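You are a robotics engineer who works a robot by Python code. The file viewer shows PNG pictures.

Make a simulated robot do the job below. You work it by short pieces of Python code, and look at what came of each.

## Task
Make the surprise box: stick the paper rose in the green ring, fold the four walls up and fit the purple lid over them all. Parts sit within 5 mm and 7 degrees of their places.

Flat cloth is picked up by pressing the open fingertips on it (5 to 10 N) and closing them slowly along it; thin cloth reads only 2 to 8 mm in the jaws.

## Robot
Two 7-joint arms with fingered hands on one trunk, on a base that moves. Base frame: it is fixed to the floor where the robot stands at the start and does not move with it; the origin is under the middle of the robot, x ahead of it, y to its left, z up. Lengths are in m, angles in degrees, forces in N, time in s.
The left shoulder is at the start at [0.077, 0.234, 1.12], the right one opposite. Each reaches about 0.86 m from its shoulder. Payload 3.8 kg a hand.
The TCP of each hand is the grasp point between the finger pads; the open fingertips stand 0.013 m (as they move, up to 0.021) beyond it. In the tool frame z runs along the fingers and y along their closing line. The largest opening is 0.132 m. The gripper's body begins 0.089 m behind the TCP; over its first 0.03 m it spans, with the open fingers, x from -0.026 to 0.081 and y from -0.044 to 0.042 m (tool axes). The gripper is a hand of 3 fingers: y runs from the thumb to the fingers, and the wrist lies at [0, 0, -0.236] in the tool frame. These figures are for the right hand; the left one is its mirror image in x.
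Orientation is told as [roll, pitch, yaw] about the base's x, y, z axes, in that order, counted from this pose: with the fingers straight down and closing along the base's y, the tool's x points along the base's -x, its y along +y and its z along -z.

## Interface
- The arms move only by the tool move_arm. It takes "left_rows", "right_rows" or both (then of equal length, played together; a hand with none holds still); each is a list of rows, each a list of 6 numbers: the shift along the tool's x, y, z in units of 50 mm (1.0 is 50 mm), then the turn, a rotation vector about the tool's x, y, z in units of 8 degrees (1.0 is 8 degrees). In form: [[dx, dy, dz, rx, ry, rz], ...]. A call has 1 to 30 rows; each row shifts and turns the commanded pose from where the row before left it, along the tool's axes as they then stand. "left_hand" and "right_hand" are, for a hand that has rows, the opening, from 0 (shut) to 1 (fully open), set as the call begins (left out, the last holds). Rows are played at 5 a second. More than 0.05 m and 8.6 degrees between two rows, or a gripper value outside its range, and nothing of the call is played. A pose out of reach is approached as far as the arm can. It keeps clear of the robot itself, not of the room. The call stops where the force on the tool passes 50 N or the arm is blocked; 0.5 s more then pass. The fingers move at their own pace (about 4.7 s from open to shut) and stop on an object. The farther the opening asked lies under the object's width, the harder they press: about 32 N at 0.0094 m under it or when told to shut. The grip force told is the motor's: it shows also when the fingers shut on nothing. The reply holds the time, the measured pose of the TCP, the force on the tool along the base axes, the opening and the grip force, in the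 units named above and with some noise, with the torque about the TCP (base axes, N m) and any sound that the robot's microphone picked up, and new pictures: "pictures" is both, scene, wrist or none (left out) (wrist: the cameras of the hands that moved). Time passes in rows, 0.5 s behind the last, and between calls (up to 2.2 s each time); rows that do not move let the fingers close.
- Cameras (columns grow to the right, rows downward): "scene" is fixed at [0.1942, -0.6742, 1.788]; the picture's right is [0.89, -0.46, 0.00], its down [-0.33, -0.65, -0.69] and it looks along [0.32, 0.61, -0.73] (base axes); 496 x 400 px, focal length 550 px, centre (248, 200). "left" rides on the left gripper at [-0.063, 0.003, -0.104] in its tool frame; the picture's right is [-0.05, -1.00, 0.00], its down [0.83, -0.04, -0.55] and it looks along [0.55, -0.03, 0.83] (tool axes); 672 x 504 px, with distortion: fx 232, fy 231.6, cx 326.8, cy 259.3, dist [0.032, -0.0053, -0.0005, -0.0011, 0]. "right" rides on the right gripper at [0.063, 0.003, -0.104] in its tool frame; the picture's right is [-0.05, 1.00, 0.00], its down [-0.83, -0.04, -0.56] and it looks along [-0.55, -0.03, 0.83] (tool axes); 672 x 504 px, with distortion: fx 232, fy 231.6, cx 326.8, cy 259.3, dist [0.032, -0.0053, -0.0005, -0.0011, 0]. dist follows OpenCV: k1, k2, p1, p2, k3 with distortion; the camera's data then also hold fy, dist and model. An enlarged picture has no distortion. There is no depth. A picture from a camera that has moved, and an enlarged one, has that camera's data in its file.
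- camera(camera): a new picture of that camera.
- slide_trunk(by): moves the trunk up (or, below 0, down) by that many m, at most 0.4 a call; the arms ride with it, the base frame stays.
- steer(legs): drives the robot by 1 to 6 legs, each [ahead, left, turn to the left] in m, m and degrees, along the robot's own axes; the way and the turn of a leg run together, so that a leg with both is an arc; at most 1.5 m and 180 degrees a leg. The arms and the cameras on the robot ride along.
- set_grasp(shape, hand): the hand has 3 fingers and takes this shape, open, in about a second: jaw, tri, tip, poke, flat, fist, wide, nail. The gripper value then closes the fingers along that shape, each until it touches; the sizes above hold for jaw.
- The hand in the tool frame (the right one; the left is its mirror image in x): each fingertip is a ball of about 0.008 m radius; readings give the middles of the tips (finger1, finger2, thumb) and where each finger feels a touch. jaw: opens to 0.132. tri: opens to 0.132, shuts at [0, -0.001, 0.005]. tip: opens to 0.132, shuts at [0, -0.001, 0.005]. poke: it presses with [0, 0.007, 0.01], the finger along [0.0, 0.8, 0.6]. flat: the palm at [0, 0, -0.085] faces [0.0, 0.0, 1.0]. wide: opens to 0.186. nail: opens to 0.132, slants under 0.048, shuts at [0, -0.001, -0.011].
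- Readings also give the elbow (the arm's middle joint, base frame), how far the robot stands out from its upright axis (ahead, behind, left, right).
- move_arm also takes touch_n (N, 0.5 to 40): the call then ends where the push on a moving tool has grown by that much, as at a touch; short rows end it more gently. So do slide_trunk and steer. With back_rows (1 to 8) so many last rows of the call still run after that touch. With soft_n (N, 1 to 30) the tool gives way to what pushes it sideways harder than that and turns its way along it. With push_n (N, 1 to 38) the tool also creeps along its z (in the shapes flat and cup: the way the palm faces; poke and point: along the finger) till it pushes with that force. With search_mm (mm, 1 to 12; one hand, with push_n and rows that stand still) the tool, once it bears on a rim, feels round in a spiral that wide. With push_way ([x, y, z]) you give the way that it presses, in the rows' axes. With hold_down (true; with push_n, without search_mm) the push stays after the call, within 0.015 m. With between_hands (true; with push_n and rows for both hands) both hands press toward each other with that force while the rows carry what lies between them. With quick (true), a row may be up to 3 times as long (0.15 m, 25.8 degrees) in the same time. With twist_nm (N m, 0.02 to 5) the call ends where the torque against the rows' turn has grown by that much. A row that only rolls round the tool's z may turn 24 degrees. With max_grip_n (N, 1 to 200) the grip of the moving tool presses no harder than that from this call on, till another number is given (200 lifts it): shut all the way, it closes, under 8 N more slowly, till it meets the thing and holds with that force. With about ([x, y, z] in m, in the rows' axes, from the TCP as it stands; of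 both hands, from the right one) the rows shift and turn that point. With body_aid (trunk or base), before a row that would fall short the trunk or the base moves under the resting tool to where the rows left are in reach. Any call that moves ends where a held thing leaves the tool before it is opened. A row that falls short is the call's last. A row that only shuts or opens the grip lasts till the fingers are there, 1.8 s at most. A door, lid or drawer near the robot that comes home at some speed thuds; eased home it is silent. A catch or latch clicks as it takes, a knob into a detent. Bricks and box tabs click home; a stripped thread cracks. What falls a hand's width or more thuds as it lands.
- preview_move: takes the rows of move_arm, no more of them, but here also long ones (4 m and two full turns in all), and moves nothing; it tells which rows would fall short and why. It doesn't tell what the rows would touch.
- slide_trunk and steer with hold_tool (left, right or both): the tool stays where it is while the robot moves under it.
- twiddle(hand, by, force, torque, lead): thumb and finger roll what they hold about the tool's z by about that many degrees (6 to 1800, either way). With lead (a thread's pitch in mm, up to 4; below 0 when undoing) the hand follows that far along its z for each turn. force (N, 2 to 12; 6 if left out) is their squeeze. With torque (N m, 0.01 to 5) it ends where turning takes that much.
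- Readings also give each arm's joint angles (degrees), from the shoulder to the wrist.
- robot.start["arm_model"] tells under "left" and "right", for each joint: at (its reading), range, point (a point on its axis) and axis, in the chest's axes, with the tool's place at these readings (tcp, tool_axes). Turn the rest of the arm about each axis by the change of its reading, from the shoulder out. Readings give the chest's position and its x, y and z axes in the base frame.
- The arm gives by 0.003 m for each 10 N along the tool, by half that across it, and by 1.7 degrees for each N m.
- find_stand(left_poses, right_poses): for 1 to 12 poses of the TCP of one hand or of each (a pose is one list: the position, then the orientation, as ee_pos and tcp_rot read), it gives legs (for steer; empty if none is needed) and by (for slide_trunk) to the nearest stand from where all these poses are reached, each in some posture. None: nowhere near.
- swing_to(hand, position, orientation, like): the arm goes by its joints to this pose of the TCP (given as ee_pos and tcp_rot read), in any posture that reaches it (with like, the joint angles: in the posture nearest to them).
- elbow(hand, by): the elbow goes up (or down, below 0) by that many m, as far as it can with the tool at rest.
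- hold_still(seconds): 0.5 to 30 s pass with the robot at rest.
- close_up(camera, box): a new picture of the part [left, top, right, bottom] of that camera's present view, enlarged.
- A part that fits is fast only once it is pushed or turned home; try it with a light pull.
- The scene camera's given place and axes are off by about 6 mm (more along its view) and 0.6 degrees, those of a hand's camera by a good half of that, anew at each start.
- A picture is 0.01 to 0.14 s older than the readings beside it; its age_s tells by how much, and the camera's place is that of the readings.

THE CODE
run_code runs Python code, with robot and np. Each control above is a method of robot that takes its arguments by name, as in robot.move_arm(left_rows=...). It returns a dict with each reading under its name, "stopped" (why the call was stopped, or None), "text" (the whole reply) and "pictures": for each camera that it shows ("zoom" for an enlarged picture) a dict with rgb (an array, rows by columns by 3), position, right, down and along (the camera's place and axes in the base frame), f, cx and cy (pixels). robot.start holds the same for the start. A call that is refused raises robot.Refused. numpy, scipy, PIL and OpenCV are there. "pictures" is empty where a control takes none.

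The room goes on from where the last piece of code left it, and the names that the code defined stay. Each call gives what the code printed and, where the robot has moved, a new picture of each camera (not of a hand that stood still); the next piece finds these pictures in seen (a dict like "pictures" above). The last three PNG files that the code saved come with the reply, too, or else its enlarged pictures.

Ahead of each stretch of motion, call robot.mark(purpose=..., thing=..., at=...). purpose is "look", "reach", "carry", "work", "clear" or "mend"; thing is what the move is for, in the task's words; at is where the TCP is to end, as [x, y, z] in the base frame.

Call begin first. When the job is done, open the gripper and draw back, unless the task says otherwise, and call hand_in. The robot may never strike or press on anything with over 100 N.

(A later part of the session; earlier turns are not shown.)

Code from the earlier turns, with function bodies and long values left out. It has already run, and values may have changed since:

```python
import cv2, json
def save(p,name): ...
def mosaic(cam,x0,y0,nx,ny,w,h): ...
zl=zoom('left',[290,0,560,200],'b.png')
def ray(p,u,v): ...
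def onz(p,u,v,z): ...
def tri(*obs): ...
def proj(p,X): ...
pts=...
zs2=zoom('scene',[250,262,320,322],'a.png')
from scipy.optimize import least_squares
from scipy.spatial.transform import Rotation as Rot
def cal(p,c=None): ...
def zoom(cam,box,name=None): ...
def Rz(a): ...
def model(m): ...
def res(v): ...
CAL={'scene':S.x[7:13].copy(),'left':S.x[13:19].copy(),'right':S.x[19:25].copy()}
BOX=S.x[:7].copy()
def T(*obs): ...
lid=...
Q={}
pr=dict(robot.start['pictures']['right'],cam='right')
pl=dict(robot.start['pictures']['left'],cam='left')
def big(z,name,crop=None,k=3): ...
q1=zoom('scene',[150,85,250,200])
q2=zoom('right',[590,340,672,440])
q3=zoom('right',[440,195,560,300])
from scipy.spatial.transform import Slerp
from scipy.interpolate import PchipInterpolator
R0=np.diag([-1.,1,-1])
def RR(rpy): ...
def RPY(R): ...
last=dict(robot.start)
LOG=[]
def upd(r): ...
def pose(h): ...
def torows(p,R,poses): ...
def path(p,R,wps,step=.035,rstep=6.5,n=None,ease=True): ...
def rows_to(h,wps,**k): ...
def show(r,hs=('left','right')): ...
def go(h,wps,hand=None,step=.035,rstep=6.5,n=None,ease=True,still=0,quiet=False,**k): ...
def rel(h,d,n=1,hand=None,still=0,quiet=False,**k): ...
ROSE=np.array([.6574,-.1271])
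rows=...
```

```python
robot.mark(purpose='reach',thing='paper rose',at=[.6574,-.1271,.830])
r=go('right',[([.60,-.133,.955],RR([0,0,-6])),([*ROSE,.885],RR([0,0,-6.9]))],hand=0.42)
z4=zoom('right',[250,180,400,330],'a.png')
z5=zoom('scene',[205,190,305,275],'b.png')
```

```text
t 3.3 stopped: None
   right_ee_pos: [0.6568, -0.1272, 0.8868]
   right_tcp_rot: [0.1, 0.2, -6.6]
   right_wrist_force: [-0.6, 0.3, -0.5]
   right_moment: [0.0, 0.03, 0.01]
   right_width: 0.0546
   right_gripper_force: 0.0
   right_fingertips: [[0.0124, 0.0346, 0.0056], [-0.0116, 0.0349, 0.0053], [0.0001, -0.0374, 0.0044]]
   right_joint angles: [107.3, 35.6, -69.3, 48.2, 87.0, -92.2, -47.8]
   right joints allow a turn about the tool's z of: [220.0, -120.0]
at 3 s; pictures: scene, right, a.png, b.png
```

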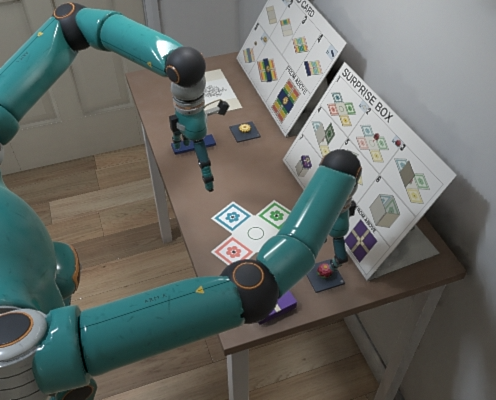

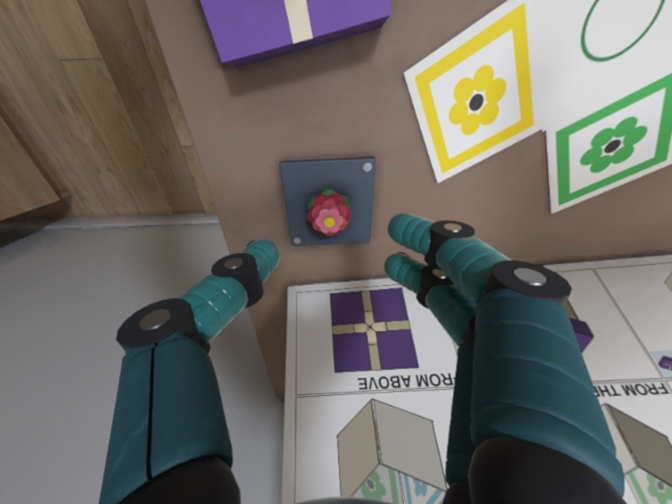

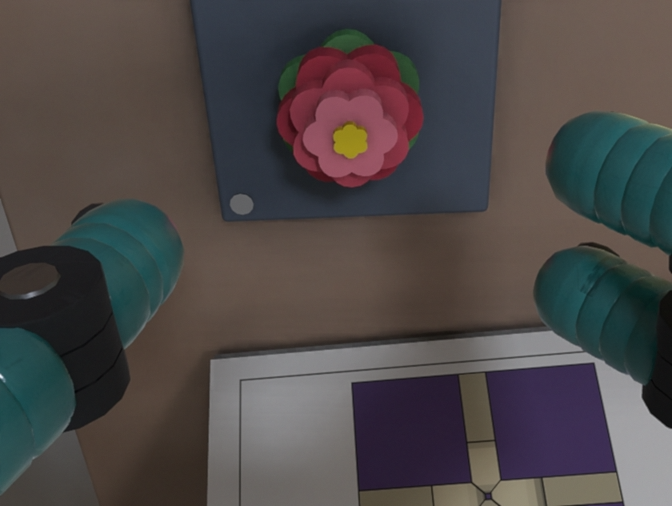

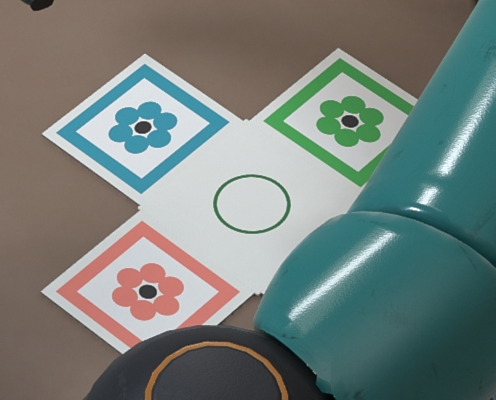

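```python
z6=zoom('right',[390,0,672,220],'a.png')
z7=zoom('right',[270,150,390,250],'b.png')
z8=zoom('right',[190,0,400,80],'c.png')
for z in (z4,z6,z7,z8,seen['right']): print(z['position'],z['along'],z['right'])
m=model(BOX)
for k in ('ring','yc','gc','y_near','y_far','g_right','c_yg'): print(k,proj(cal(z6),m[k]))
for k in ('rose_top','pin1','pin2'): print(k,proj(cal(z7),Q[k]))
for k in ('far_left','far_right'): print(k,proj(cal(z8),Q[k]))
```

```text
[ 0.5946 -0.1166  0.9894] [ 0.5447 -0.0917 -0.8337] [0.169  0.9856 0.002 ]
[ 0.5946 -0.1166  0.9894] [ 0.5447 -0.0917 -0.8337] [0.169  0.9856 0.002 ]
[ 0.5946 -0.1166  0.9894] [ 0.5447 -0.0917 -0.8337] [0.169  0.9856 0.002 ]
[ 0.5946 -0.1166  0.9894] [ 0.5447 -0.0917 -0.8337] [0.169  0.9856 0.002 ]
[ 0.5946 -0.1166  0.9894] [ 0.5447 -0.0917 -0.8337] [0.169  0.9856 0.002 ]
ring [568.623   11.2181]
yc [231.5259 211.7907]
gc [546.5551 320.4548]
y_near [ 59.6009 140.3335]
y_far [142.6172 403.0663]
g_right [407.8863 478.362 ]
c_yg [386.0378 284.0851]
rose_top [331.5473 339.4279]
pin1 [528.138   53.2284]
pin2 [165.036  441.8937]
far_left [645.2285   9.9391]
far_right [ 89.6085 166.7443]
at 3 s; pictures: a.png, b.png, c.png
```

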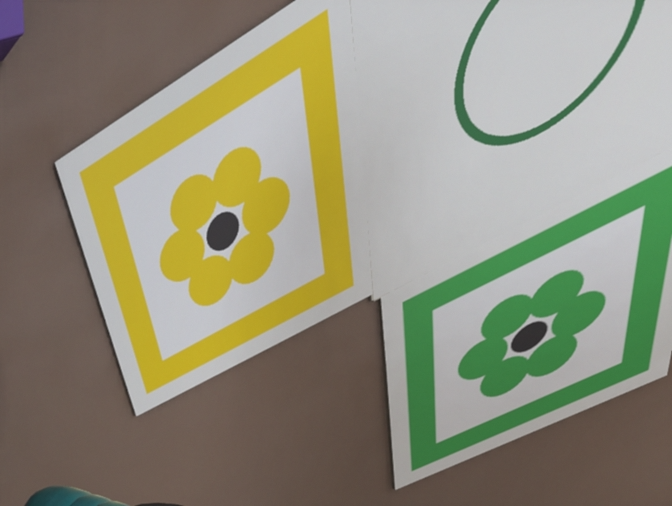

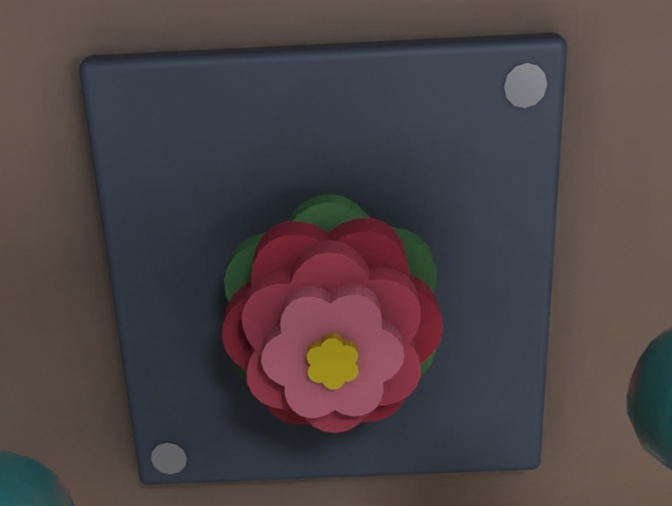

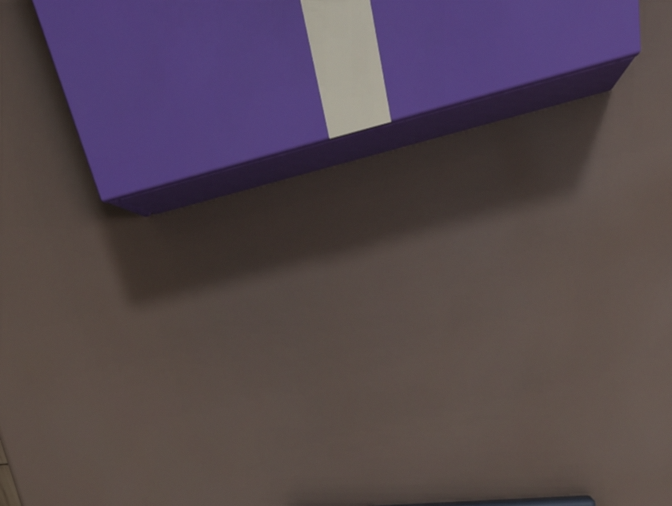

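```python
for k,o in {'yc':(z6,222.5,231),'gc':(z6,529,336.5),'y_near':(z6,55,161),'y_far':(z6,137,415),'g_right':(z6,395,489),'g_left':(z6,667,375),'c_yg':(z6,373,299)}.items(): pts[k].append(o)
for k,o in {'ring':(z5,252,204),'bc':(z5,142.5,127.5),'gc':(z5,350,121),'rc':(z5,148,291.5),'b_near':(z5,42,133),'b_far':(z5,145,53),'g_left':(z5,338,48),'r_left':(z5,41,292)}.items(): pts[k].append(o)
pts['ring']=[o for o in pts['ring'] if o[0] is not zl]
lid['rose_top'].append((z7,333,364));lid['pin1'].append((z7,525.5,85.5));lid['pin2'].append((z7,169,458.5))
lid['far_left'].append((z8,640,52));lid['far_right'].append((z8,102,200));lid['bot_far_left'].append((z8,610,90));lid['bot_far_right']=[(z8,146,216),(zs2,325,304)]
def bundle():
    global CAL,BOX,Q
    keys=[k for k,o in lid.items() if len(o)>1]
    views=sorted({(p['cam'],)+tuple(np.round(p['position'],4)) for D in (pts,lid) for o in D.values() for p,_,_ in o if p['cam']!='scene'})
    nv=len(views)
    def res(v):
        m=model(v);C={'scene':v[7:13],'left':v[13:19],'right':v[19:25]};r=[]
        V=dict(zip(views,v[25:25+6*nv].reshape(-1,6)))
        for i,k in enumerate(keys): m[k]=v[25+6*nv+3*i:28+6*nv+3*i]
        cache={}
        for D in (pts,lid):
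            for k,o in D.items():
                if k not in m: continue
                for p,u,w in o:
                    if id(p) not in cache: cache[id(p)]=cal(p,C[p['cam']]+V.get((p['cam'],)+tuple(np.round(p['position'],4)),0))
                    r+=list((proj(cache[id(p)],m[k])-[u+.5,w+.5])/(2 if k.startswith('c_') else .9))
        for k,s in (('scene',1),('left',.55),('right',.55)):
            r+=list(C[k][:3]/(np.array([.004,.004,.007])*s))+list(C[k][3:]/(np.radians(.4)*s))
        for x in V.values(): r+=list(x[:3]/.0003)+list(x[3:]/np.radians(.08))
        return np.array(r)
    v0=np.r_[BOX,CAL['scene'],CAL['left'],CAL['right'],np.zeros(6*nv),np.ravel([T(*lid[k])[0] for k in keys])]
    xs=np.full(len(v0),.001);xs[3]=1
    S=least_squares(res,v0,x_scale=xs,loss='soft_l1',f_scale=2)
    BOX=S.x[:7].copy();CAL={'scene':S.x[7:13].copy(),'left':S.x[13:19].copy(),'right':S.x[19:25].copy()}
    Q=dict(zip(keys,S.x[25+6*nv:].reshape(-1,3)))
    print('BOX',BOX,'rms',np.sqrt(np.mean(S.fun**2)));print(CAL);print('sd',np.sqrt(np.diag(np.linalg.inv(S.jac.T@S.jac)))[:7]);print(S.x[25:25+6*nv].reshape(-1,6))
    for k in Q: print(k,Q[k])
bundle()
```

```text
BOX [ 0.5841  0.0465  0.8037 20.4376  0.0403  0.038   0.0697] rms 0.5820030635638557
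{'scene': array([ 0.0007, -0.    , -0.0101, -0.0032, -0.0024, -0.0048]), 'left': array([-0.0022, -0.0002, -0.0032,  0.0031, -0.004 , -0.0012]), 'right': array([-0.0022, -0.0012,  0.0027,  0.0045, -0.0044,  0.0015])}
sd [0.0018 0.0018 0.0022 0.1118 0.0001 0.0001 0.0002]
[[-0.     -0.     -0.      0.0004 -0.0005 -0.0002]
 [-0.      0.      0.0001  0.0001 -0.0011  0.0009]
 [ 0.     -0.0001 -0.0001  0.0005  0.0006 -0.0006]]
far_left [ 0.5647 -0.0818  0.8236]
far_right [ 0.5672 -0.1704  0.8237]
near_left [ 0.4763 -0.0847  0.8235]
near_right [ 0.4788 -0.173   0.8241]
bot_far_left [ 0.5646 -0.0824  0.802 ]
bot_near_left [ 0.4766 -0.0846  0.8022]
rose_top [ 0.6609 -0.1286  0.8372]
pin1 [ 0.6358 -0.0962  0.8087]
pin2 [ 0.686  -0.161   0.8088]
bot_far_right [ 0.5672 -0.17    0.8019]
at 3 s; pictures: none, as the robot has not moved
```

```python
def ballpts(p,C,r,n=60):
    o=np.array(p['position']);d=C-o;L=np.linalg.norm(d);d/=L
    a=np.cross(d,[0.3,.5,.1]);a/=np.linalg.norm(a);b=np.cross(d,a)
    rr=r*np.sqrt(1-(r/L)**2);c=C-d*r*r/L
    return np.array([proj(p,c+rr*(a*np.cos(t)+b*np.sin(t))) for t in np.linspace(0,2*np.pi,n)])
def drawtips(p,h,st=None,k=2,im=None):
    st=st or last
    if im is None: im=cv2.resize(p['rgb'],None,fx=k,fy=k,interpolation=cv2.INTER_CUBIC).copy()
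    P0,R=np.array(st[h+'_ee_pos']),RR(st[h+'_tcp_rot'])
    for t in st[h+'_fingertips']:
        q=ballpts(cal(p),P0+R@np.array(t),.008)*k
        cv2.polylines(im,[np.round(q-.5).astype(np.int32)],True,(255,255,0),1)
    return im
save(drawtips(z4,'right'),'a.png')
save(drawtips(pr,'right',robot.start,k=3)[540:960,400:1700],'b.png')
save(drawtips(pl,'left',robot.start,k=3)[540:960,400:1700],'c.png')
```

```text
at 3 s; pictures: a.png, b.png, c.png
```

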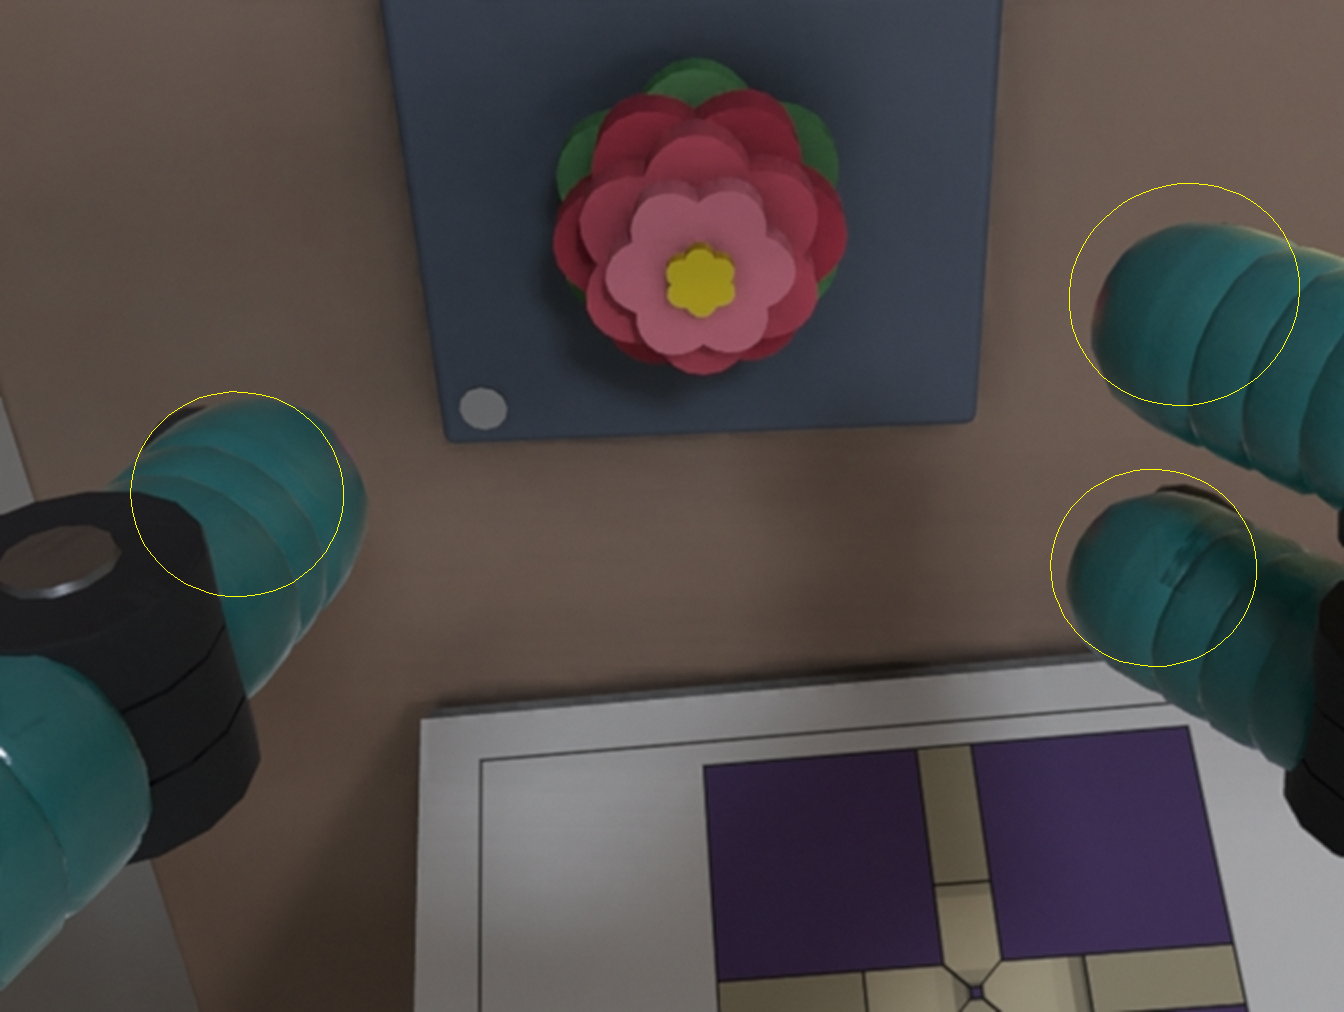

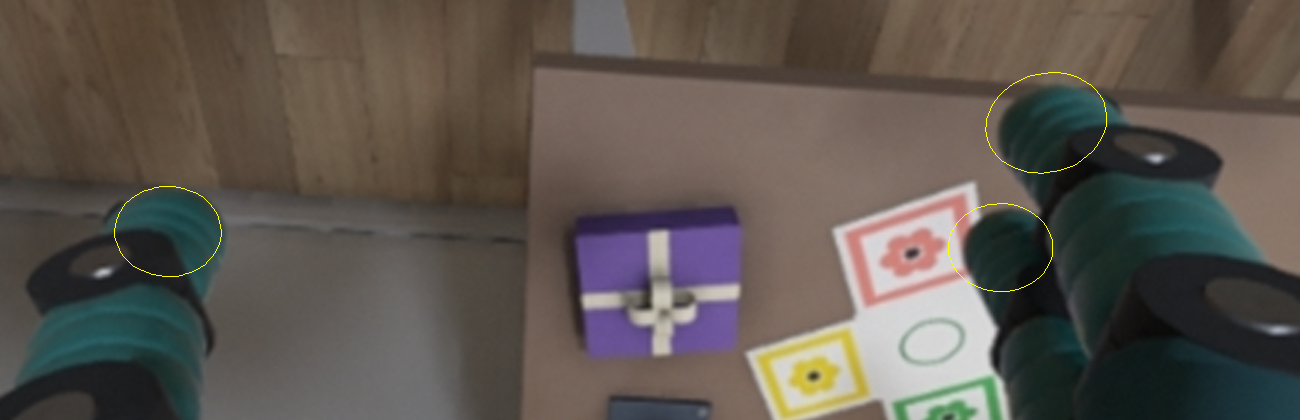

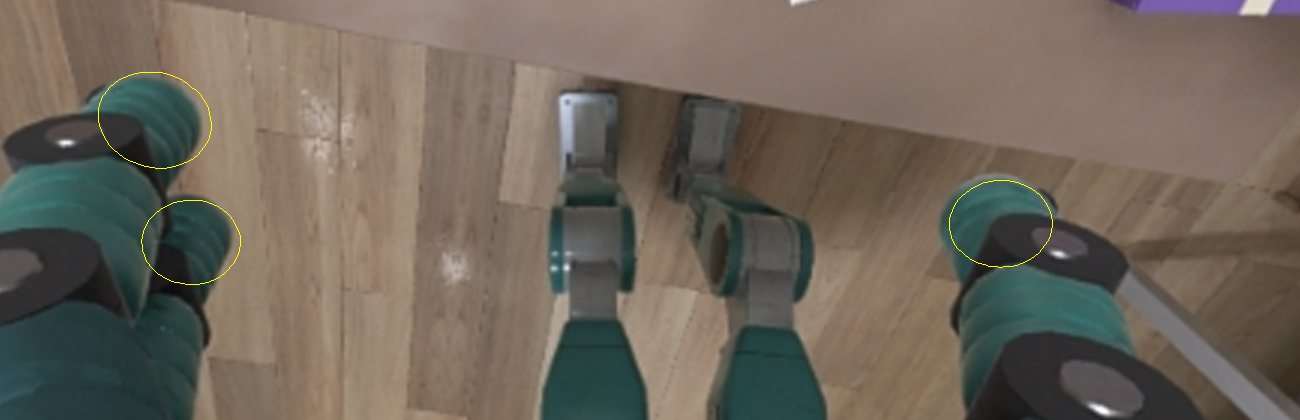

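```python
def tipsW(h,st=None):
    st=st or last
    return np.array(st[h+'_ee_pos'])+np.array(st[h+'_fingertips'])@RR(st[h+'_tcp_rot']).T
def toolpose_from_cam(p):
    s=1 if p['cam']=='right' else -1
    p0=robot.start['pictures'][p['cam']];R=RR(robot.start[p['cam']+'_tcp_rot'])
    Rc0=R.T@np.array([p0['right'],p0['down'],p0['along']]).T;t0=R.T@(p0['position']-np.array(robot.start[p['cam']+'_ee_pos']))
    Rt=np.array([p['right'],p['down'],p['along']]).T@Rc0.T
    return p['position']-Rt@t0,Rt,t0
print(toolpose_from_cam(z4),toolpose_from_cam(pl)[2])
KN=[]
for p,st,uv in [(z4,last,np.array([(1198,325),(1162,585),(252,510)])/2),(pr,robot.start,(np.array([(1056,133),(1011,251),(170,238)])+[400,540])/3),(pl,robot.start,(np.array([(146,121),(184,240),(996,222)])+[400,540])/3)]:
    for X,u in zip(tipsW(p['cam'],st),uv): KN.append((p,X,u,p['f']*.0007/.125))
def bundle():
    global CAL,BOX,Q
    keys=[k for k,o in lid.items() if len(o)>1]
    views=sorted({(p['cam'],)+tuple(np.round(p['position'],4)) for D in (pts,lid) for o in D.values() for p,_,_ in o if p['cam']!='scene'})
    nv=len(views)
    def res(v):
        m=model(v);C={'scene':v[7:13],'left':v[13:19],'right':v[19:25]};r=[]
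        V=dict(zip(views,v[25:25+6*nv].reshape(-1,6)))
        for i,k in enumerate(keys): m[k]=v[25+6*nv+3*i:28+6*nv+3*i]
        cache={}
        def cc(p):
            if id(p) not in cache: cache[id(p)]=cal(p,C[p['cam']]+V.get((p['cam'],)+tuple(np.round(p['position'],4)),0))
            return cache[id(p)]
        for D in (pts,lid):
            for k,o in D.items():
                if k not in m: continue
                for p,u,w in o: r+=list((proj(cc(p),m[k])-[u+.5,w+.5])/(2 if k.startswith('c_') else .9))
        for p,X,u,s in KN: r+=list((proj(cc(p),X)-u)/s)
        for k,s in (('scene',1),('left',.55),('right',.55)):
            r+=list(C[k][:3]/(np.array([.004,.004,.008])*s))+list(C[k][3:]/(np.radians(.4)*s))
        for x in V.values(): r+=list(x[:3]/.0004)+list(x[3:]/np.radians(.08))
        return np.array(r)
    v0=np.r_[BOX,CAL['scene'],CAL['left'],CAL['right'],np.zeros(6*nv),np.ravel([T(*lid[k])[0] for k in keys])]
    xs=np.full(len(v0),.001);xs[3]=1
    S=least_squares(res,v0,x_scale=xs,loss='soft_l1',f_scale=2)
    BOX=S.x[:7].copy();CAL={'scene':S.x[7:13].copy(),'left':S.x[13:19].copy(),'right':S.x[19:25].copy()}
    Q=dict(zip(keys,S.x[25+6*nv:].reshape(-1,3)))
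    print('BOX',BOX,'rms',np.sqrt(np.mean(S.fun**2)));print(CAL);print('sd',np.sqrt(np.diag(np.linalg.inv(S.jac.T@S.jac)))[:7])
    for k in Q: print(k,Q[k])
bundle()
```

```text
(array([ 0.6577, -0.128 ,  0.8855]), array([[-0.9928,  0.1201, -0.0045],
       [ 0.1201,  0.9927,  0.0026],
       [ 0.0048,  0.0021, -1.    ]]), array([ 0.0645,  0.0039, -0.1036])) [-0.0637  0.0024 -0.1028]
BOX [ 0.5831  0.0455  0.8027 20.4484  0.0403  0.038   0.0696] rms 0.5810164375263535
{'scene': array([ 0.0004,  0.0012, -0.0093, -0.0035, -0.0026, -0.0047]), 'left': array([-0.001 , -0.0002, -0.0019,  0.0021, -0.0045, -0.0016]), 'right': array([-0.0032, -0.0025,  0.0034,  0.0045, -0.0041,  0.0015])}
sd [0.0005 0.0003 0.0006 0.0864 0.0001 0.0001 0.0002]
far_left [ 0.5638 -0.0827  0.8226]
far_right [ 0.5663 -0.1711  0.8227]
near_left [ 0.4755 -0.0856  0.8225]
near_right [ 0.478  -0.1738  0.8231]
bot_far_left [ 0.5637 -0.0833  0.801 ]
bot_near_left [ 0.4757 -0.0856  0.8013]
rose_top [ 0.6599 -0.1294  0.8361]
pin1 [ 0.6348 -0.097   0.8077]
pin2 [ 0.685  -0.1617  0.8077]
bot_far_right [ 0.5662 -0.1708  0.8008]
at 3 s; pictures: none, as the robot has not moved
```

```python
EST={'right':(np.array([.6565,-.127,.885]),RR([0,0,-6.9])),'left':(np.array([.4791,.1311,.9978]),RR([0,0,0]))}
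def meas(h): return np.array(last[h+'_ee_pos'],float),RR(last[h+'_tcp_rot'])
def pose(h): return EST[h][0].copy(),EST[h][1].copy()
def apply_rows(p,R,rows):
    for r in rows:
        p=p+R@np.array(r[:3])*.05;R=R@Rot.from_rotvec(np.radians(np.array(r[3:])*8)).as_matrix()
    return p,R
def move(quiet=False,**a):
    r=upd(robot.move_arm(**a));hs=[h for h in ('left','right') if h+'_rows' in a]
    for h in hs:
        if r['stopped'] or 'push_n' in a or 'soft_n' in a: EST[h]=meas(h)
        else: EST[h]=apply_rows(*pose(h),a[h+'_rows'])
    if not quiet:
        show(r,hs)
        for h in hs: print('   cmd',h,EST[h][0],RPY(EST[h][1]).round(1))
    return r
def go(h,wps,hand=None,step=.035,rstep=6.5,n=None,ease=True,still=0,**k):
    a={h+'_rows':rows_to(h,wps,step=step,rstep=rstep,n=n,ease=ease)+[[0.]*6]*still}
    if hand is not None: a[h+'_hand']=hand
    return move(**a,**k)
def rel(h,d,n=1,hand=None,still=0,**k):
    p,R=pose(h);v=R.T@np.array(d,float)/n/.05
    a={h+'_rows':[[*map(float,v),0.,0.,0.]]*n+[[0.]*6]*still}
    if hand is not None: a[h+'_hand']=hand
    return move(**a,**k)
r=go('right',[([.6597,-.1306,.855],None),([.6597,-.1306,.8255],None)],step=.015,hand=.36)
if not r['stopped'] and abs(r['right_wrist_force'][2])<3:
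    r=rel('right',[0,0,0],n=4,hand=0,max_grip_n=8)
```

```text
t 5.0 stopped: None
   right_ee_pos: [0.6602, -0.1315, 0.828]
   right_tcp_rot: [0.1, 0.1, -6.6]
   right_wrist_force: [-0.6, 0.6, -0.3]
   right_moment: [0.01, 0.01, -0.01]
   right_width: 0.0464
   right_gripper_force: 0.0
   right_fingertips: [[0.012, 0.0302, 0.005], [-0.0123, 0.0306, 0.0053], [-0.0004, -0.0322, 0.0034]]
   right_joint angles: [103.6, 33.7, -72.2, 45.6, 86.7, -86.1, -49.4]
   right joints allow a turn about the tool's z of: [220.0, -120.0]
   cmd right [ 0.6597 -0.1306  0.8255] [ 0.   0.  -6.9]
t 7.0 stopped: None
   right_ee_pos: [0.6602, -0.1312, 0.8282]
   right_tcp_rot: [0.1, 0.1, -6.6]
   right_wrist_force: [-0.7, -0.3, -0.1]
   right_mean force: [-0.04, -0.09, 0.08]
   right_moment: [-0.04, 0.02, 0.01]
   right_width: 0.0257
   right_gripper_force: 7.6
   right_fingertips: [[0.0125, 0.0214, 0.0055], [-0.0123, 0.0194, 0.0056], [0.0007, -0.0212, 0.0042]]
   right_touch: [[0.0079, 0.0157, 0.0051], [-0.0081, 0.014, 0.0044], [0.0005, -0.014, 0.0042]]
   right_joint angles: [103.6, 33.7, -72.2, 45.6, 86.7, -86.1, -49.4]
   right joints allow a turn about the tool's z of: [220.0, -120.0]
   cmd right [ 0.6597 -0.1306  0.8255] [ 0.   0.  -6.9]
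at 7 s; pictures: scene, right
```

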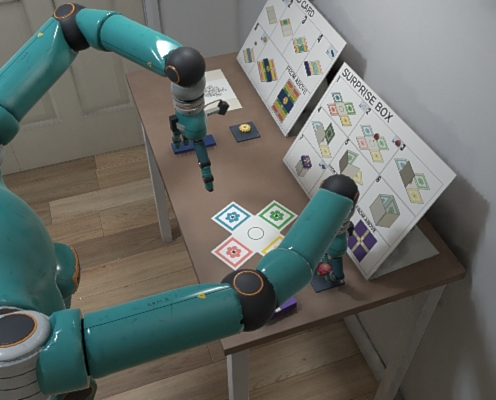

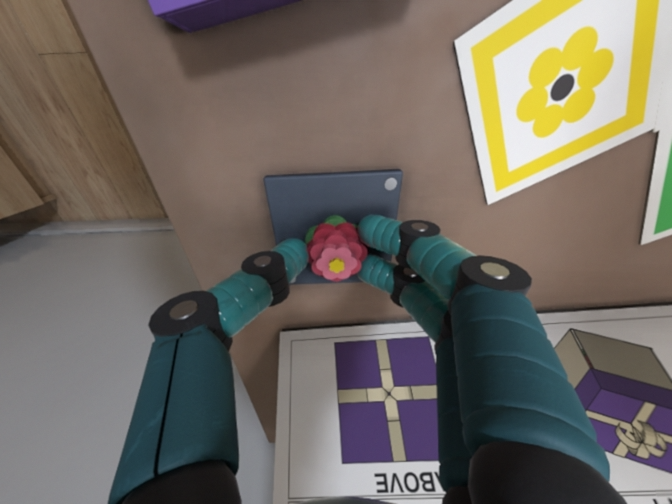

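```python
def campose(p):
    _,Rt,_=toolpose_from_cam(p);s=1 if p['cam']=='right' else -1
    return p['position']-Rt@np.array([s*.063,.003,-.104]),RPY(Rt)
z9=zoom('right',[255,160,425,290],'a.png');print(campose(z9))
for k in ('rose_top','pin1'): print(k,proj(cal(z9),Q[k]))
robot.mark(purpose='carry',thing='paper rose',at=[.5835,.0445,.823])
r=go('right',[([.6597,-.1306,.85],None),([.62,-.04,.865],RR([0,0,8])),([.5835,.0443,.85],RR([0,0,20.4])),([.5835,.0443,.832],None)],step=.028)
z10=zoom('right',[235,150,445,330],'b.png');print(campose(z10))
```

```text
(array([ 0.6611, -0.1302,  0.8263]), array([ 0.0837,  0.1599, -6.9113]))
rose_top [320.5354 400.6519]
pin1 [532.7994  80.8835]
t 9.6 stopped: None
   right_ee_pos: [0.584, 0.0444, 0.8316]
   right_tcp_rot: [-0.1, 0.1, 20.4]
   right_wrist_force: [-0.5, -0.2, -0.2]
   right_moment: [-0.02, -0.03, -0.02]
   right_width: 0.0257
   right_gripper_force: 7.6
   right_fingertips: [[0.0125, 0.0214, 0.0055], [-0.0123, 0.0194, 0.0056], [0.0007, -0.0212, 0.0042]]
   right_touch: [[0.0075, 0.016, 0.005], [-0.0085, 0.0149, 0.0049], [0.0006, -0.0142, 0.0043]]
   right_joint angles: [108.3, 19.3, -74.6, 53.2, 86.5, -86.8, -53.8]
   right joints allow a turn about the tool's z of: [230.0, -110.0]
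   cmd right [0.5835 0.0443 0.832 ] [ 0.   0.  20.4]
(array([0.5831, 0.0456, 0.832 ]), array([-0.0361,  0.1873, 20.4111]))
at 10 s; pictures: scene, right, a.png, b.png
```

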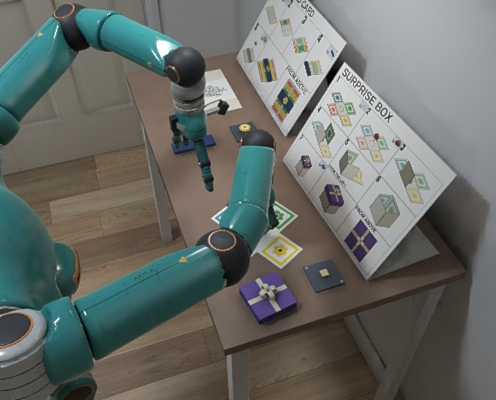

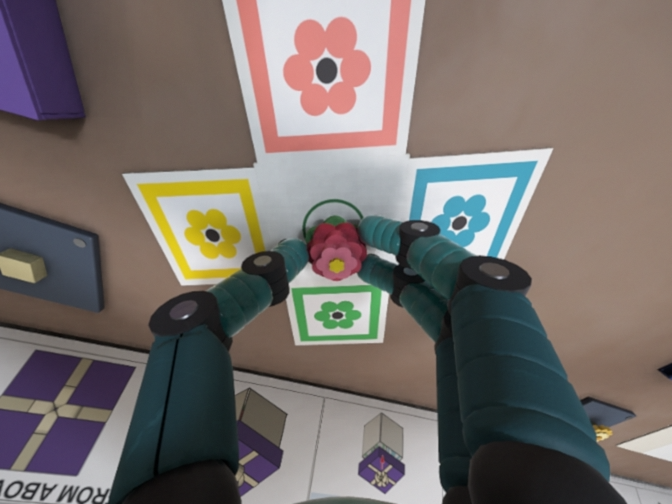

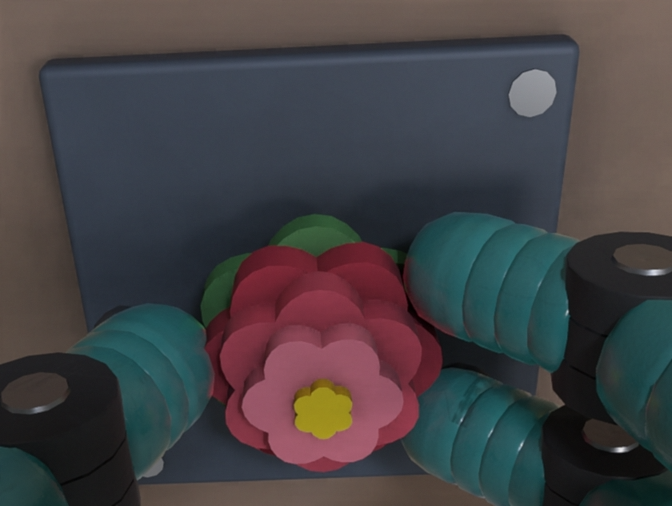

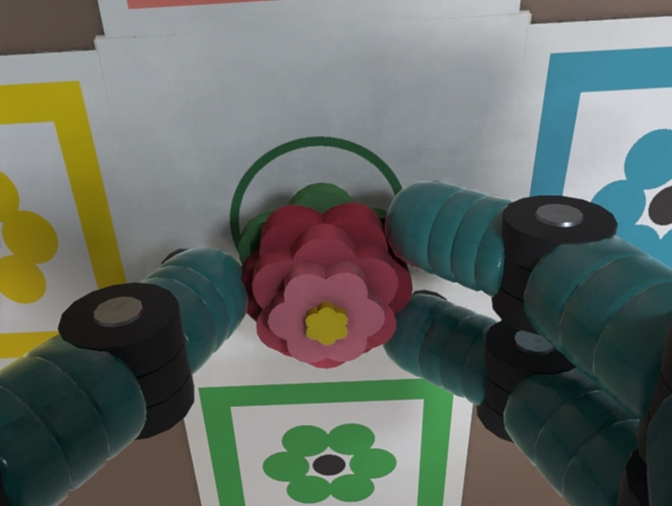

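```python
z11=zoom('right',[0,215,110,315],'a.png')
z12=zoom('scene',[298,253,348,293],'b.png')
z13=zoom('left',[385,5,470,95],'c.png')
```

```text
at 10 s; pictures: a.png, b.png, c.png
```

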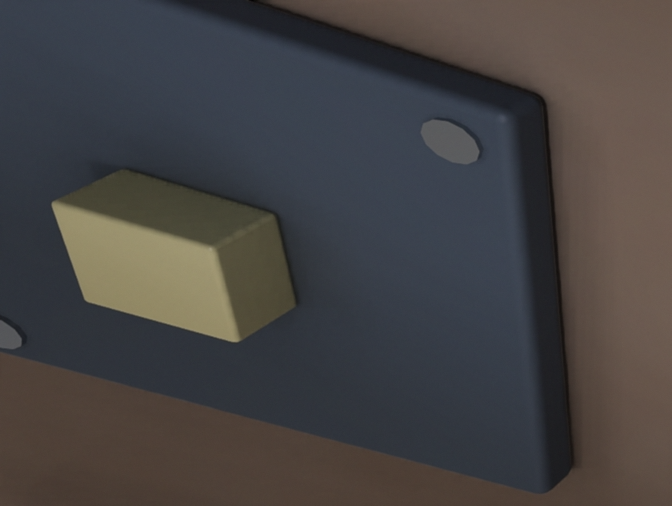

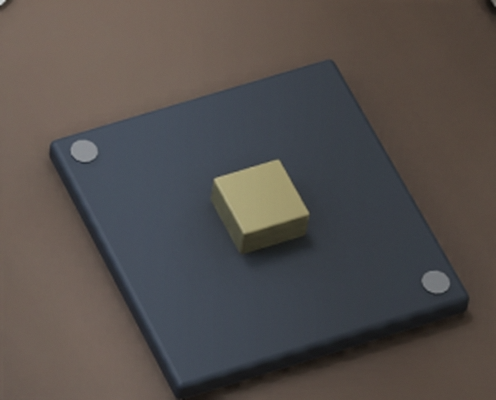

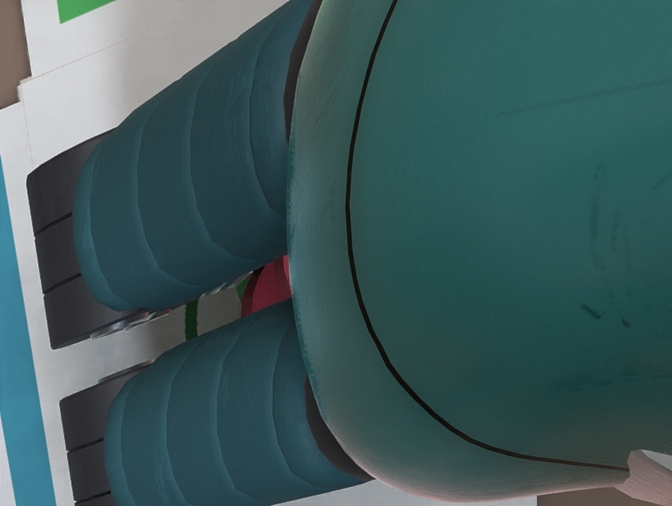

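```python
for a,b in [((216,247),(213,178)),((238,341),(280,160)),((52,204),(243,236)),((86,301),(309,215)),((450.5,141.5),(84,151))]:
    print(T((z11,*a),(z12,*b)))
p10=dict(seen['right'],cam='right')
for k,o in {'rc':(p10,326,70),'yc':(p10,212,235),'bc':(p10,459.5,222.5),'gc':(z10,329,464.5),'c_ry':(z10,95,37),'c_br':(z10,531,12)}.items():
    print(k,onz(cal(o[0]),o[1]+.5,o[2]+.5,BOX[2])-model(BOX)[k]); pts[k].append(o)
print('rose top at grasp',onz(cal(z9),324,413,.8361))
print('rose top now',onz(cal(z10),326.5,326.5,.8361+.0057))
```

```text
(array([ 0.6534, -0.12  ,  0.8148]), array([0.0004, 0.0004]))
(array([ 0.6693, -0.1225,  0.8147]), array([0.0004, 0.0004]))
(array([ 0.6515, -0.1359,  0.8148]), array([0.0008, 0.0008]))
(array([ 0.6671, -0.1378,  0.8149]), array([0.0006, 0.0006]))
(array([ 0.6352, -0.0967,  0.8077]), array([0.0004, 0.0004]))
rc [0.0001 0.0002 0.    ]
yc [0.0006 0.0004 0.    ]
bc [-0.0003  0.001   0.    ]
gc [0.0005 0.001  0.    ]
c_ry [0.0002 0.0008 0.    ]
c_br [0.0002 0.0007 0.    ]
rose top at grasp [ 0.6618 -0.1292  0.8361]
rose top now [0.5834 0.0466 0.8418]
at 10 s; pictures: none, as the robot has not moved
```

```python
robot.mark(purpose='carry',thing='paper rose',at=[.5835,.0443,.816])
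rows=[[0,0,d/50,0,0,0] for d in (5,4,2.5,1.5,1,1,1,1,1,1)]
r=move(right_rows=rows,touch_n=3)
z14=zoom('right',[255,170,425,300],'a.png');print(campose(z14))
```

```text
t 11.7 stopped: None
   right_ee_pos: [0.5843, 0.0457, 0.8156]
   right_tcp_rot: [0.0, 0.1, 20.4]
   right_wrist_force: [-0.7, -0.4, 1.7]
   right_moment: [-0.02, 0.01, 0.03]
   right_width: 0.0257
   right_gripper_force: 7.9
   right_fingertips: [[0.0125, 0.0214, 0.0055], [-0.0123, 0.0194, 0.0056], [0.0007, -0.0212, 0.0042]]
   right_touch: [[0.009, 0.0173, 0.0067], [-0.0084, 0.0148, 0.0057], [0.0008, -0.0148, 0.0051]]
   right_joint angles: [106.9, 18.6, -74.9, 52.3, 85.5, -85.4, -54.3]
   right joints allow a turn about the tool's z of: [230.0, -110.0]
   cmd right [0.5835 0.0443 0.813 ] [ 0.   0.  20.4]
(array([0.5848, 0.0447, 0.815 ]), array([-0.0285,  0.1368, 20.2708]))
at 12 s; pictures: scene, right, a.png
```

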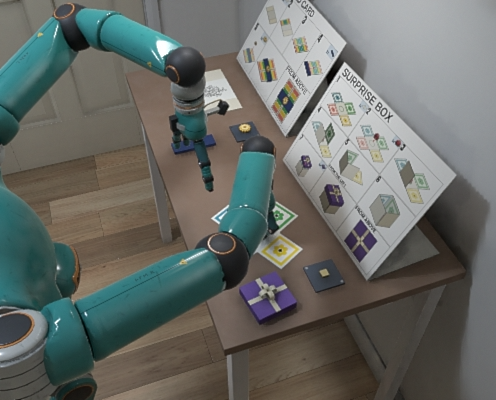

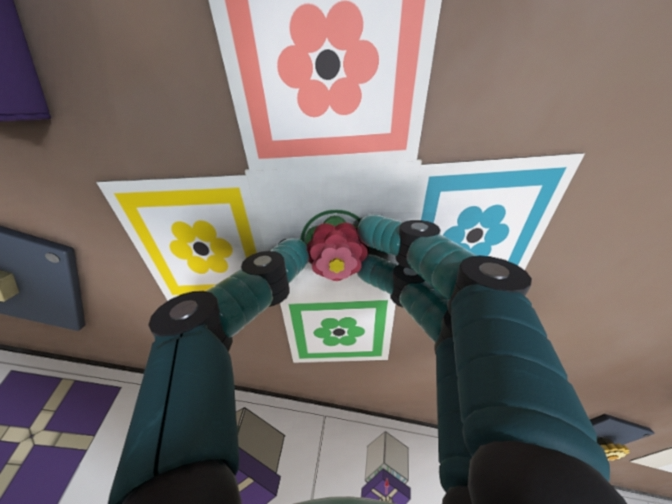

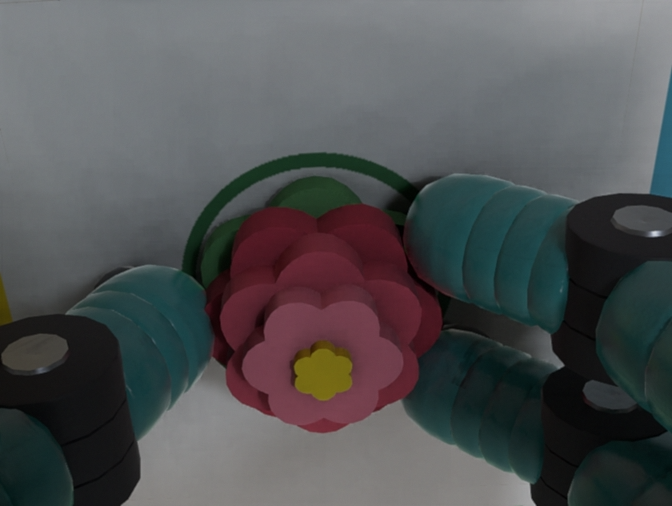

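```python
robot.mark(purpose='work',thing='paper rose',at=[.5835,.0443,.820])
r=move(right_rows=[[0]*6,[0]*6,[0]*6,[0,0,-3.5/50,0,0,0],[0,0,-4/50,0,0,0]],right_hand=.26)
r=rel('right',[0,0,0],n=3,hand=0,max_grip_n=10)
z15=zoom('right',[255,170,425,300],'a.png');print(campose(z15))
```

```text
t 13.8 stopped: None
   right_ee_pos: [0.5838, 0.0441, 0.8212]
   right_tcp_rot: [0.0, 0.1, 20.4]
   right_wrist_force: [-0.4, 0.6, 0.7]
   right_moment: [-0.02, 0.0, 0.02]
   right_width: 0.0347
   right_gripper_force: 0.0
   right_fingertips: [[0.0122, 0.0255, 0.0053], [-0.012, 0.0244, 0.0052], [0.001, -0.0259, 0.0039]]
   right_joint angles: [107.2, 18.9, -74.6, 53.1, 85.6, -86.0, -53.7]
   right joints allow a turn about the tool's z of: [230.0, -110.0]
   cmd right [0.5835 0.0443 0.8205] [ 0.   0.  20.4]
t 15.7 stopped: None
   right_ee_pos: [0.5823, 0.044, 0.8228]
   right_tcp_rot: [0.0, 0.1, 20.4]
   right_wrist_force: [-1.1, -0.4, 1.6]
   right_mean force: [-0.15, -0.05, 1.3]
   right_moment: [0.05, 0.02, 0.01]
   right_width: 0.0186
   right_gripper_force: 9.9
   right_fingertips: [[0.0112, 0.0161, 0.0049], [-0.0123, 0.0161, 0.0055], [-0.0008, -0.0171, 0.0025]]
   right_touch: [[0.0082, 0.0141, 0.0128], [-0.0065, 0.0135, 0.0134], [0.0002, -0.0116, 0.0072]]
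   right_joint angles: [107.4, 18.9, -74.5, 52.8, 85.7, -86.1, -54.0]
   right joints allow a turn about the tool's z of: [230.0, -110.0]
   cmd right [0.5835 0.0443 0.8205] [ 0.   0.  20.4]
(array([0.5838, 0.0451, 0.8207]), array([-0.0076,  0.2593, 20.3571]))
at 16 s; pictures: scene, right, a.png
```

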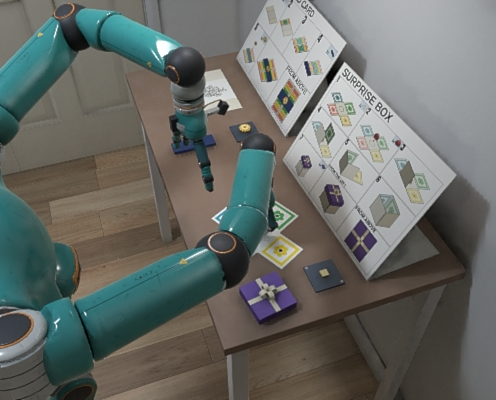

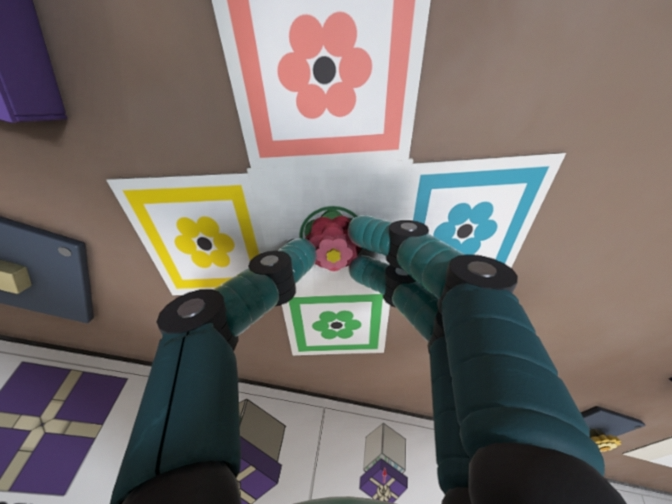

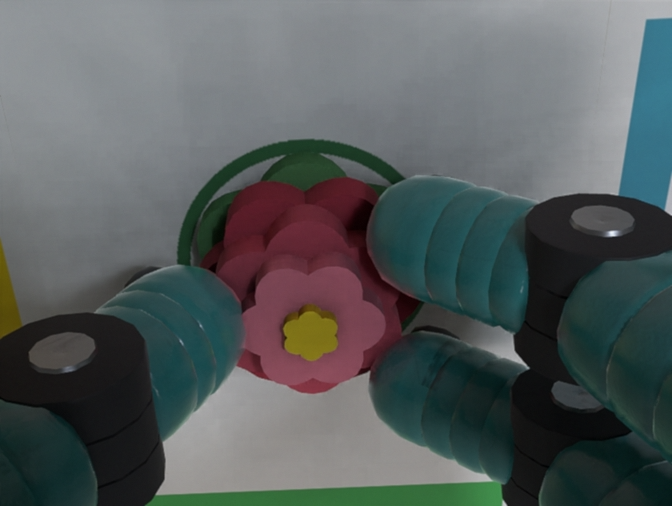

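```python
def rectify(p,z,c,half,yaw=0,ppm=10000):
    n=int(2*half*ppm);g=(np.arange(n)+.5)/ppm-half
    # picture up = +x(box), left = +y(box)
    Xl,Yl=np.meshgrid(-g,-g,indexing='ij');R=Rz(yaw)
    W=np.stack([c[0]+R[0,0]*Xl+R[0,1]*Yl,c[1]+R[1,0]*Xl+R[1,1]*Yl,np.full_like(Xl,z)],-1)
    uv=proj(cal(p),W)
    return cv2.remap(p['rgb'],(uv[0]-.5).astype(np.float32),(uv[1]-.5).astype(np.float32),cv2.INTER_CUBIC)
def fitcircle(X):
    A=np.c_[2*X[:,:2],np.ones(len(X))];s=np.linalg.lstsq(A,(X[:,:2]**2).sum(1),rcond=None)[0];return s[:2],np.sqrt(s[2]+s[0]**2+s[1]**2)
X=np.array([onz(cal(z15),u,v,.8025) for u,v in [(177,262),(183,222),(215,178),(260,148),(308,139),(360,148),(395,168)]])
c,rad=fitcircle(X);top=onz(cal(z15),311,336,.8238);print(c,rad,top,top[:2]-c)
if np.linalg.norm(top[:2]-c)<.003:
    r=move(right_rows=[[0]*6]*12,push_n=8)
    z16=zoom('right',[255,170,425,300],'a.png');print(campose(z16))
```

```text
[0.5844 0.045 ] 0.019384879388896218 [0.5832 0.0445 0.8238] [-0.0012 -0.0005]
t 18.3 stopped: None
   right_ee_pos: [0.5822, 0.0443, 0.8226]
   right_tcp_rot: [0.1, 0.0, 20.3]
   right_wrist_force: [0.0, -0.5, 7.3]
   right_mean force: [-0.5, -0.88, 7.67]
   right_moment: [0.01, 0.03, 0.0]
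   right_width: 0.0183
   right_gripper_force: 10.6
   right_fingertips: [[0.0112, 0.0161, 0.0049], [-0.0123, 0.0161, 0.0055], [-0.0008, -0.0171, 0.0025]]
   right_touch: [[0.008, 0.0144, 0.0129], [-0.007, 0.0134, 0.0134], [0.0002, -0.0122, 0.0071]]
   right_joint angles: [107.3, 18.9, -74.4, 52.8, 85.7, -86.0, -54.0]
   right joints allow a turn about the tool's z of: [230.0, -110.0]
   cmd right [0.5822 0.0443 0.8226] [ 0.1  0.  20.3]
(array([0.5833, 0.0447, 0.8216]), array([ 0.1789,  0.089 , 20.2474]))
at 18 s; pictures: scene, a.png
```

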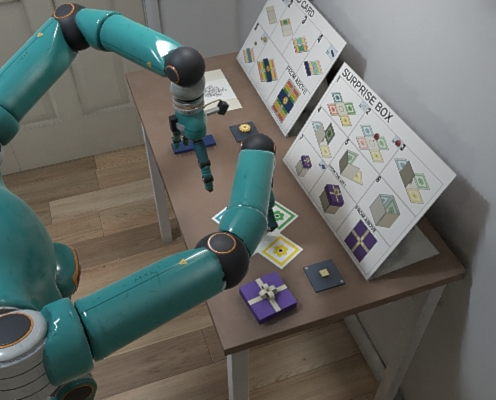

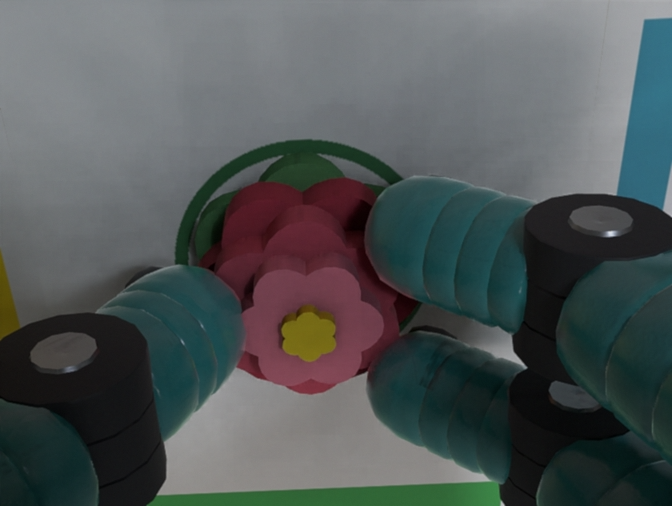

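```python
robot.mark(purpose='work',thing='paper rose',at=[.583,.0445,.826])
r=move(right_rows=[[0,0,-2.2/50,0,0,0]]*2+[[0]*6]*3)
z17=zoom('right',[255,170,425,300],'a.png');print(campose(z17))
```

```text
t 19.4 stopped: None
   right_ee_pos: [0.582, 0.0442, 0.8233]
   right_tcp_rot: [0.0, 0.1, 20.3]
   right_wrist_force: [0.1, -0.2, 0.7]
   right_mean force: [-0.09, -0.38, 0.62]
   right_moment: [0.01, -0.03, 0.01]
   right_width: 0.0178
   right_gripper_force: 7.4
   right_fingertips: [[0.0112, 0.0161, 0.0049], [-0.0123, 0.0161, 0.0055], [-0.0008, -0.0171, 0.0025]]
   right_touch: [[0.0068, 0.0141, 0.014], [-0.0066, 0.0147, 0.0135], [-0.0002, -0.0114, 0.0071]]
   right_joint angles: [107.4, 18.9, -74.3, 53.0, 85.6, -86.3, -53.9]
   right joints allow a turn about the tool's z of: [230.0, -110.0]
   cmd right [0.5822 0.0443 0.827 ] [ 0.1  0.  20.3]
(array([0.5841, 0.044 , 0.8227]), array([-0.0056,  0.1603, 20.2181]))
at 19 s; pictures: scene, a.png
```

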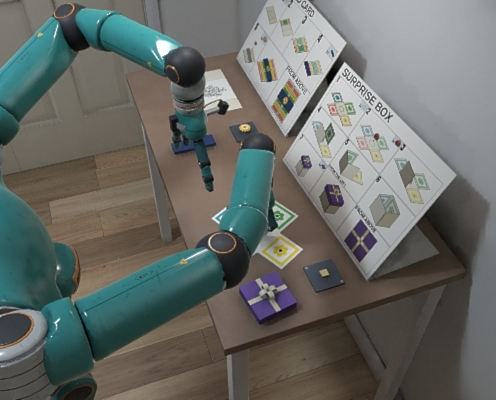

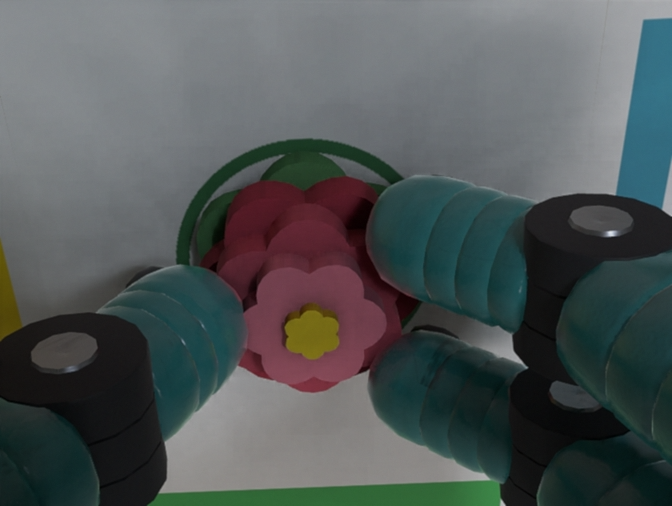

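```python
EST['right']=(np.array([.583,.0443,.8228]),RR([0,0,20.3]))
s0=zoom('scene',[250,225,310,275])
r=move(right_rows=[[0,0,-2/50,0,0,0]]*2+[[0]*6]*3)
z18=zoom('right',[255,170,425,300],'a.png');print(campose(z18))
s1=zoom('scene',[250,225,310,275]);save(np.hstack([s0['rgb'],s1['rgb']]),'b.png')
```

```text
t 20.5 stopped: None
   right_ee_pos: [0.584, 0.0445, 0.8288]
   right_tcp_rot: [0.0, 0.1, 20.3]
   right_wrist_force: [-0.3, 0.8, 0.3]
   right_mean force: [0.0, -0.13, 0.11]
   right_moment: [0.05, -0.01, 0.01]
   right_width: 0.0178
   right_gripper_force: 7.1
   right_fingertips: [[0.0112, 0.0161, 0.0049], [-0.0123, 0.0161, 0.0055], [-0.0008, -0.0171, 0.0025]]
   right_touch: [[0.0077, 0.0141, 0.013], [-0.007, 0.015, 0.0137], [-0.0002, -0.0109, 0.007]]
   right_joint angles: [107.7, 19.2, -74.1, 53.3, 85.7, -86.7, -53.7]
   right joints allow a turn about the tool's z of: [230.0, -110.0]
   cmd right [0.583  0.0443 0.8268] [ 0.   0.  20.3]
(array([0.5833, 0.0445, 0.8262]), array([-0.0464,  0.2471, 20.1968]))
at 21 s; pictures: scene, right, a.png, b.png
```

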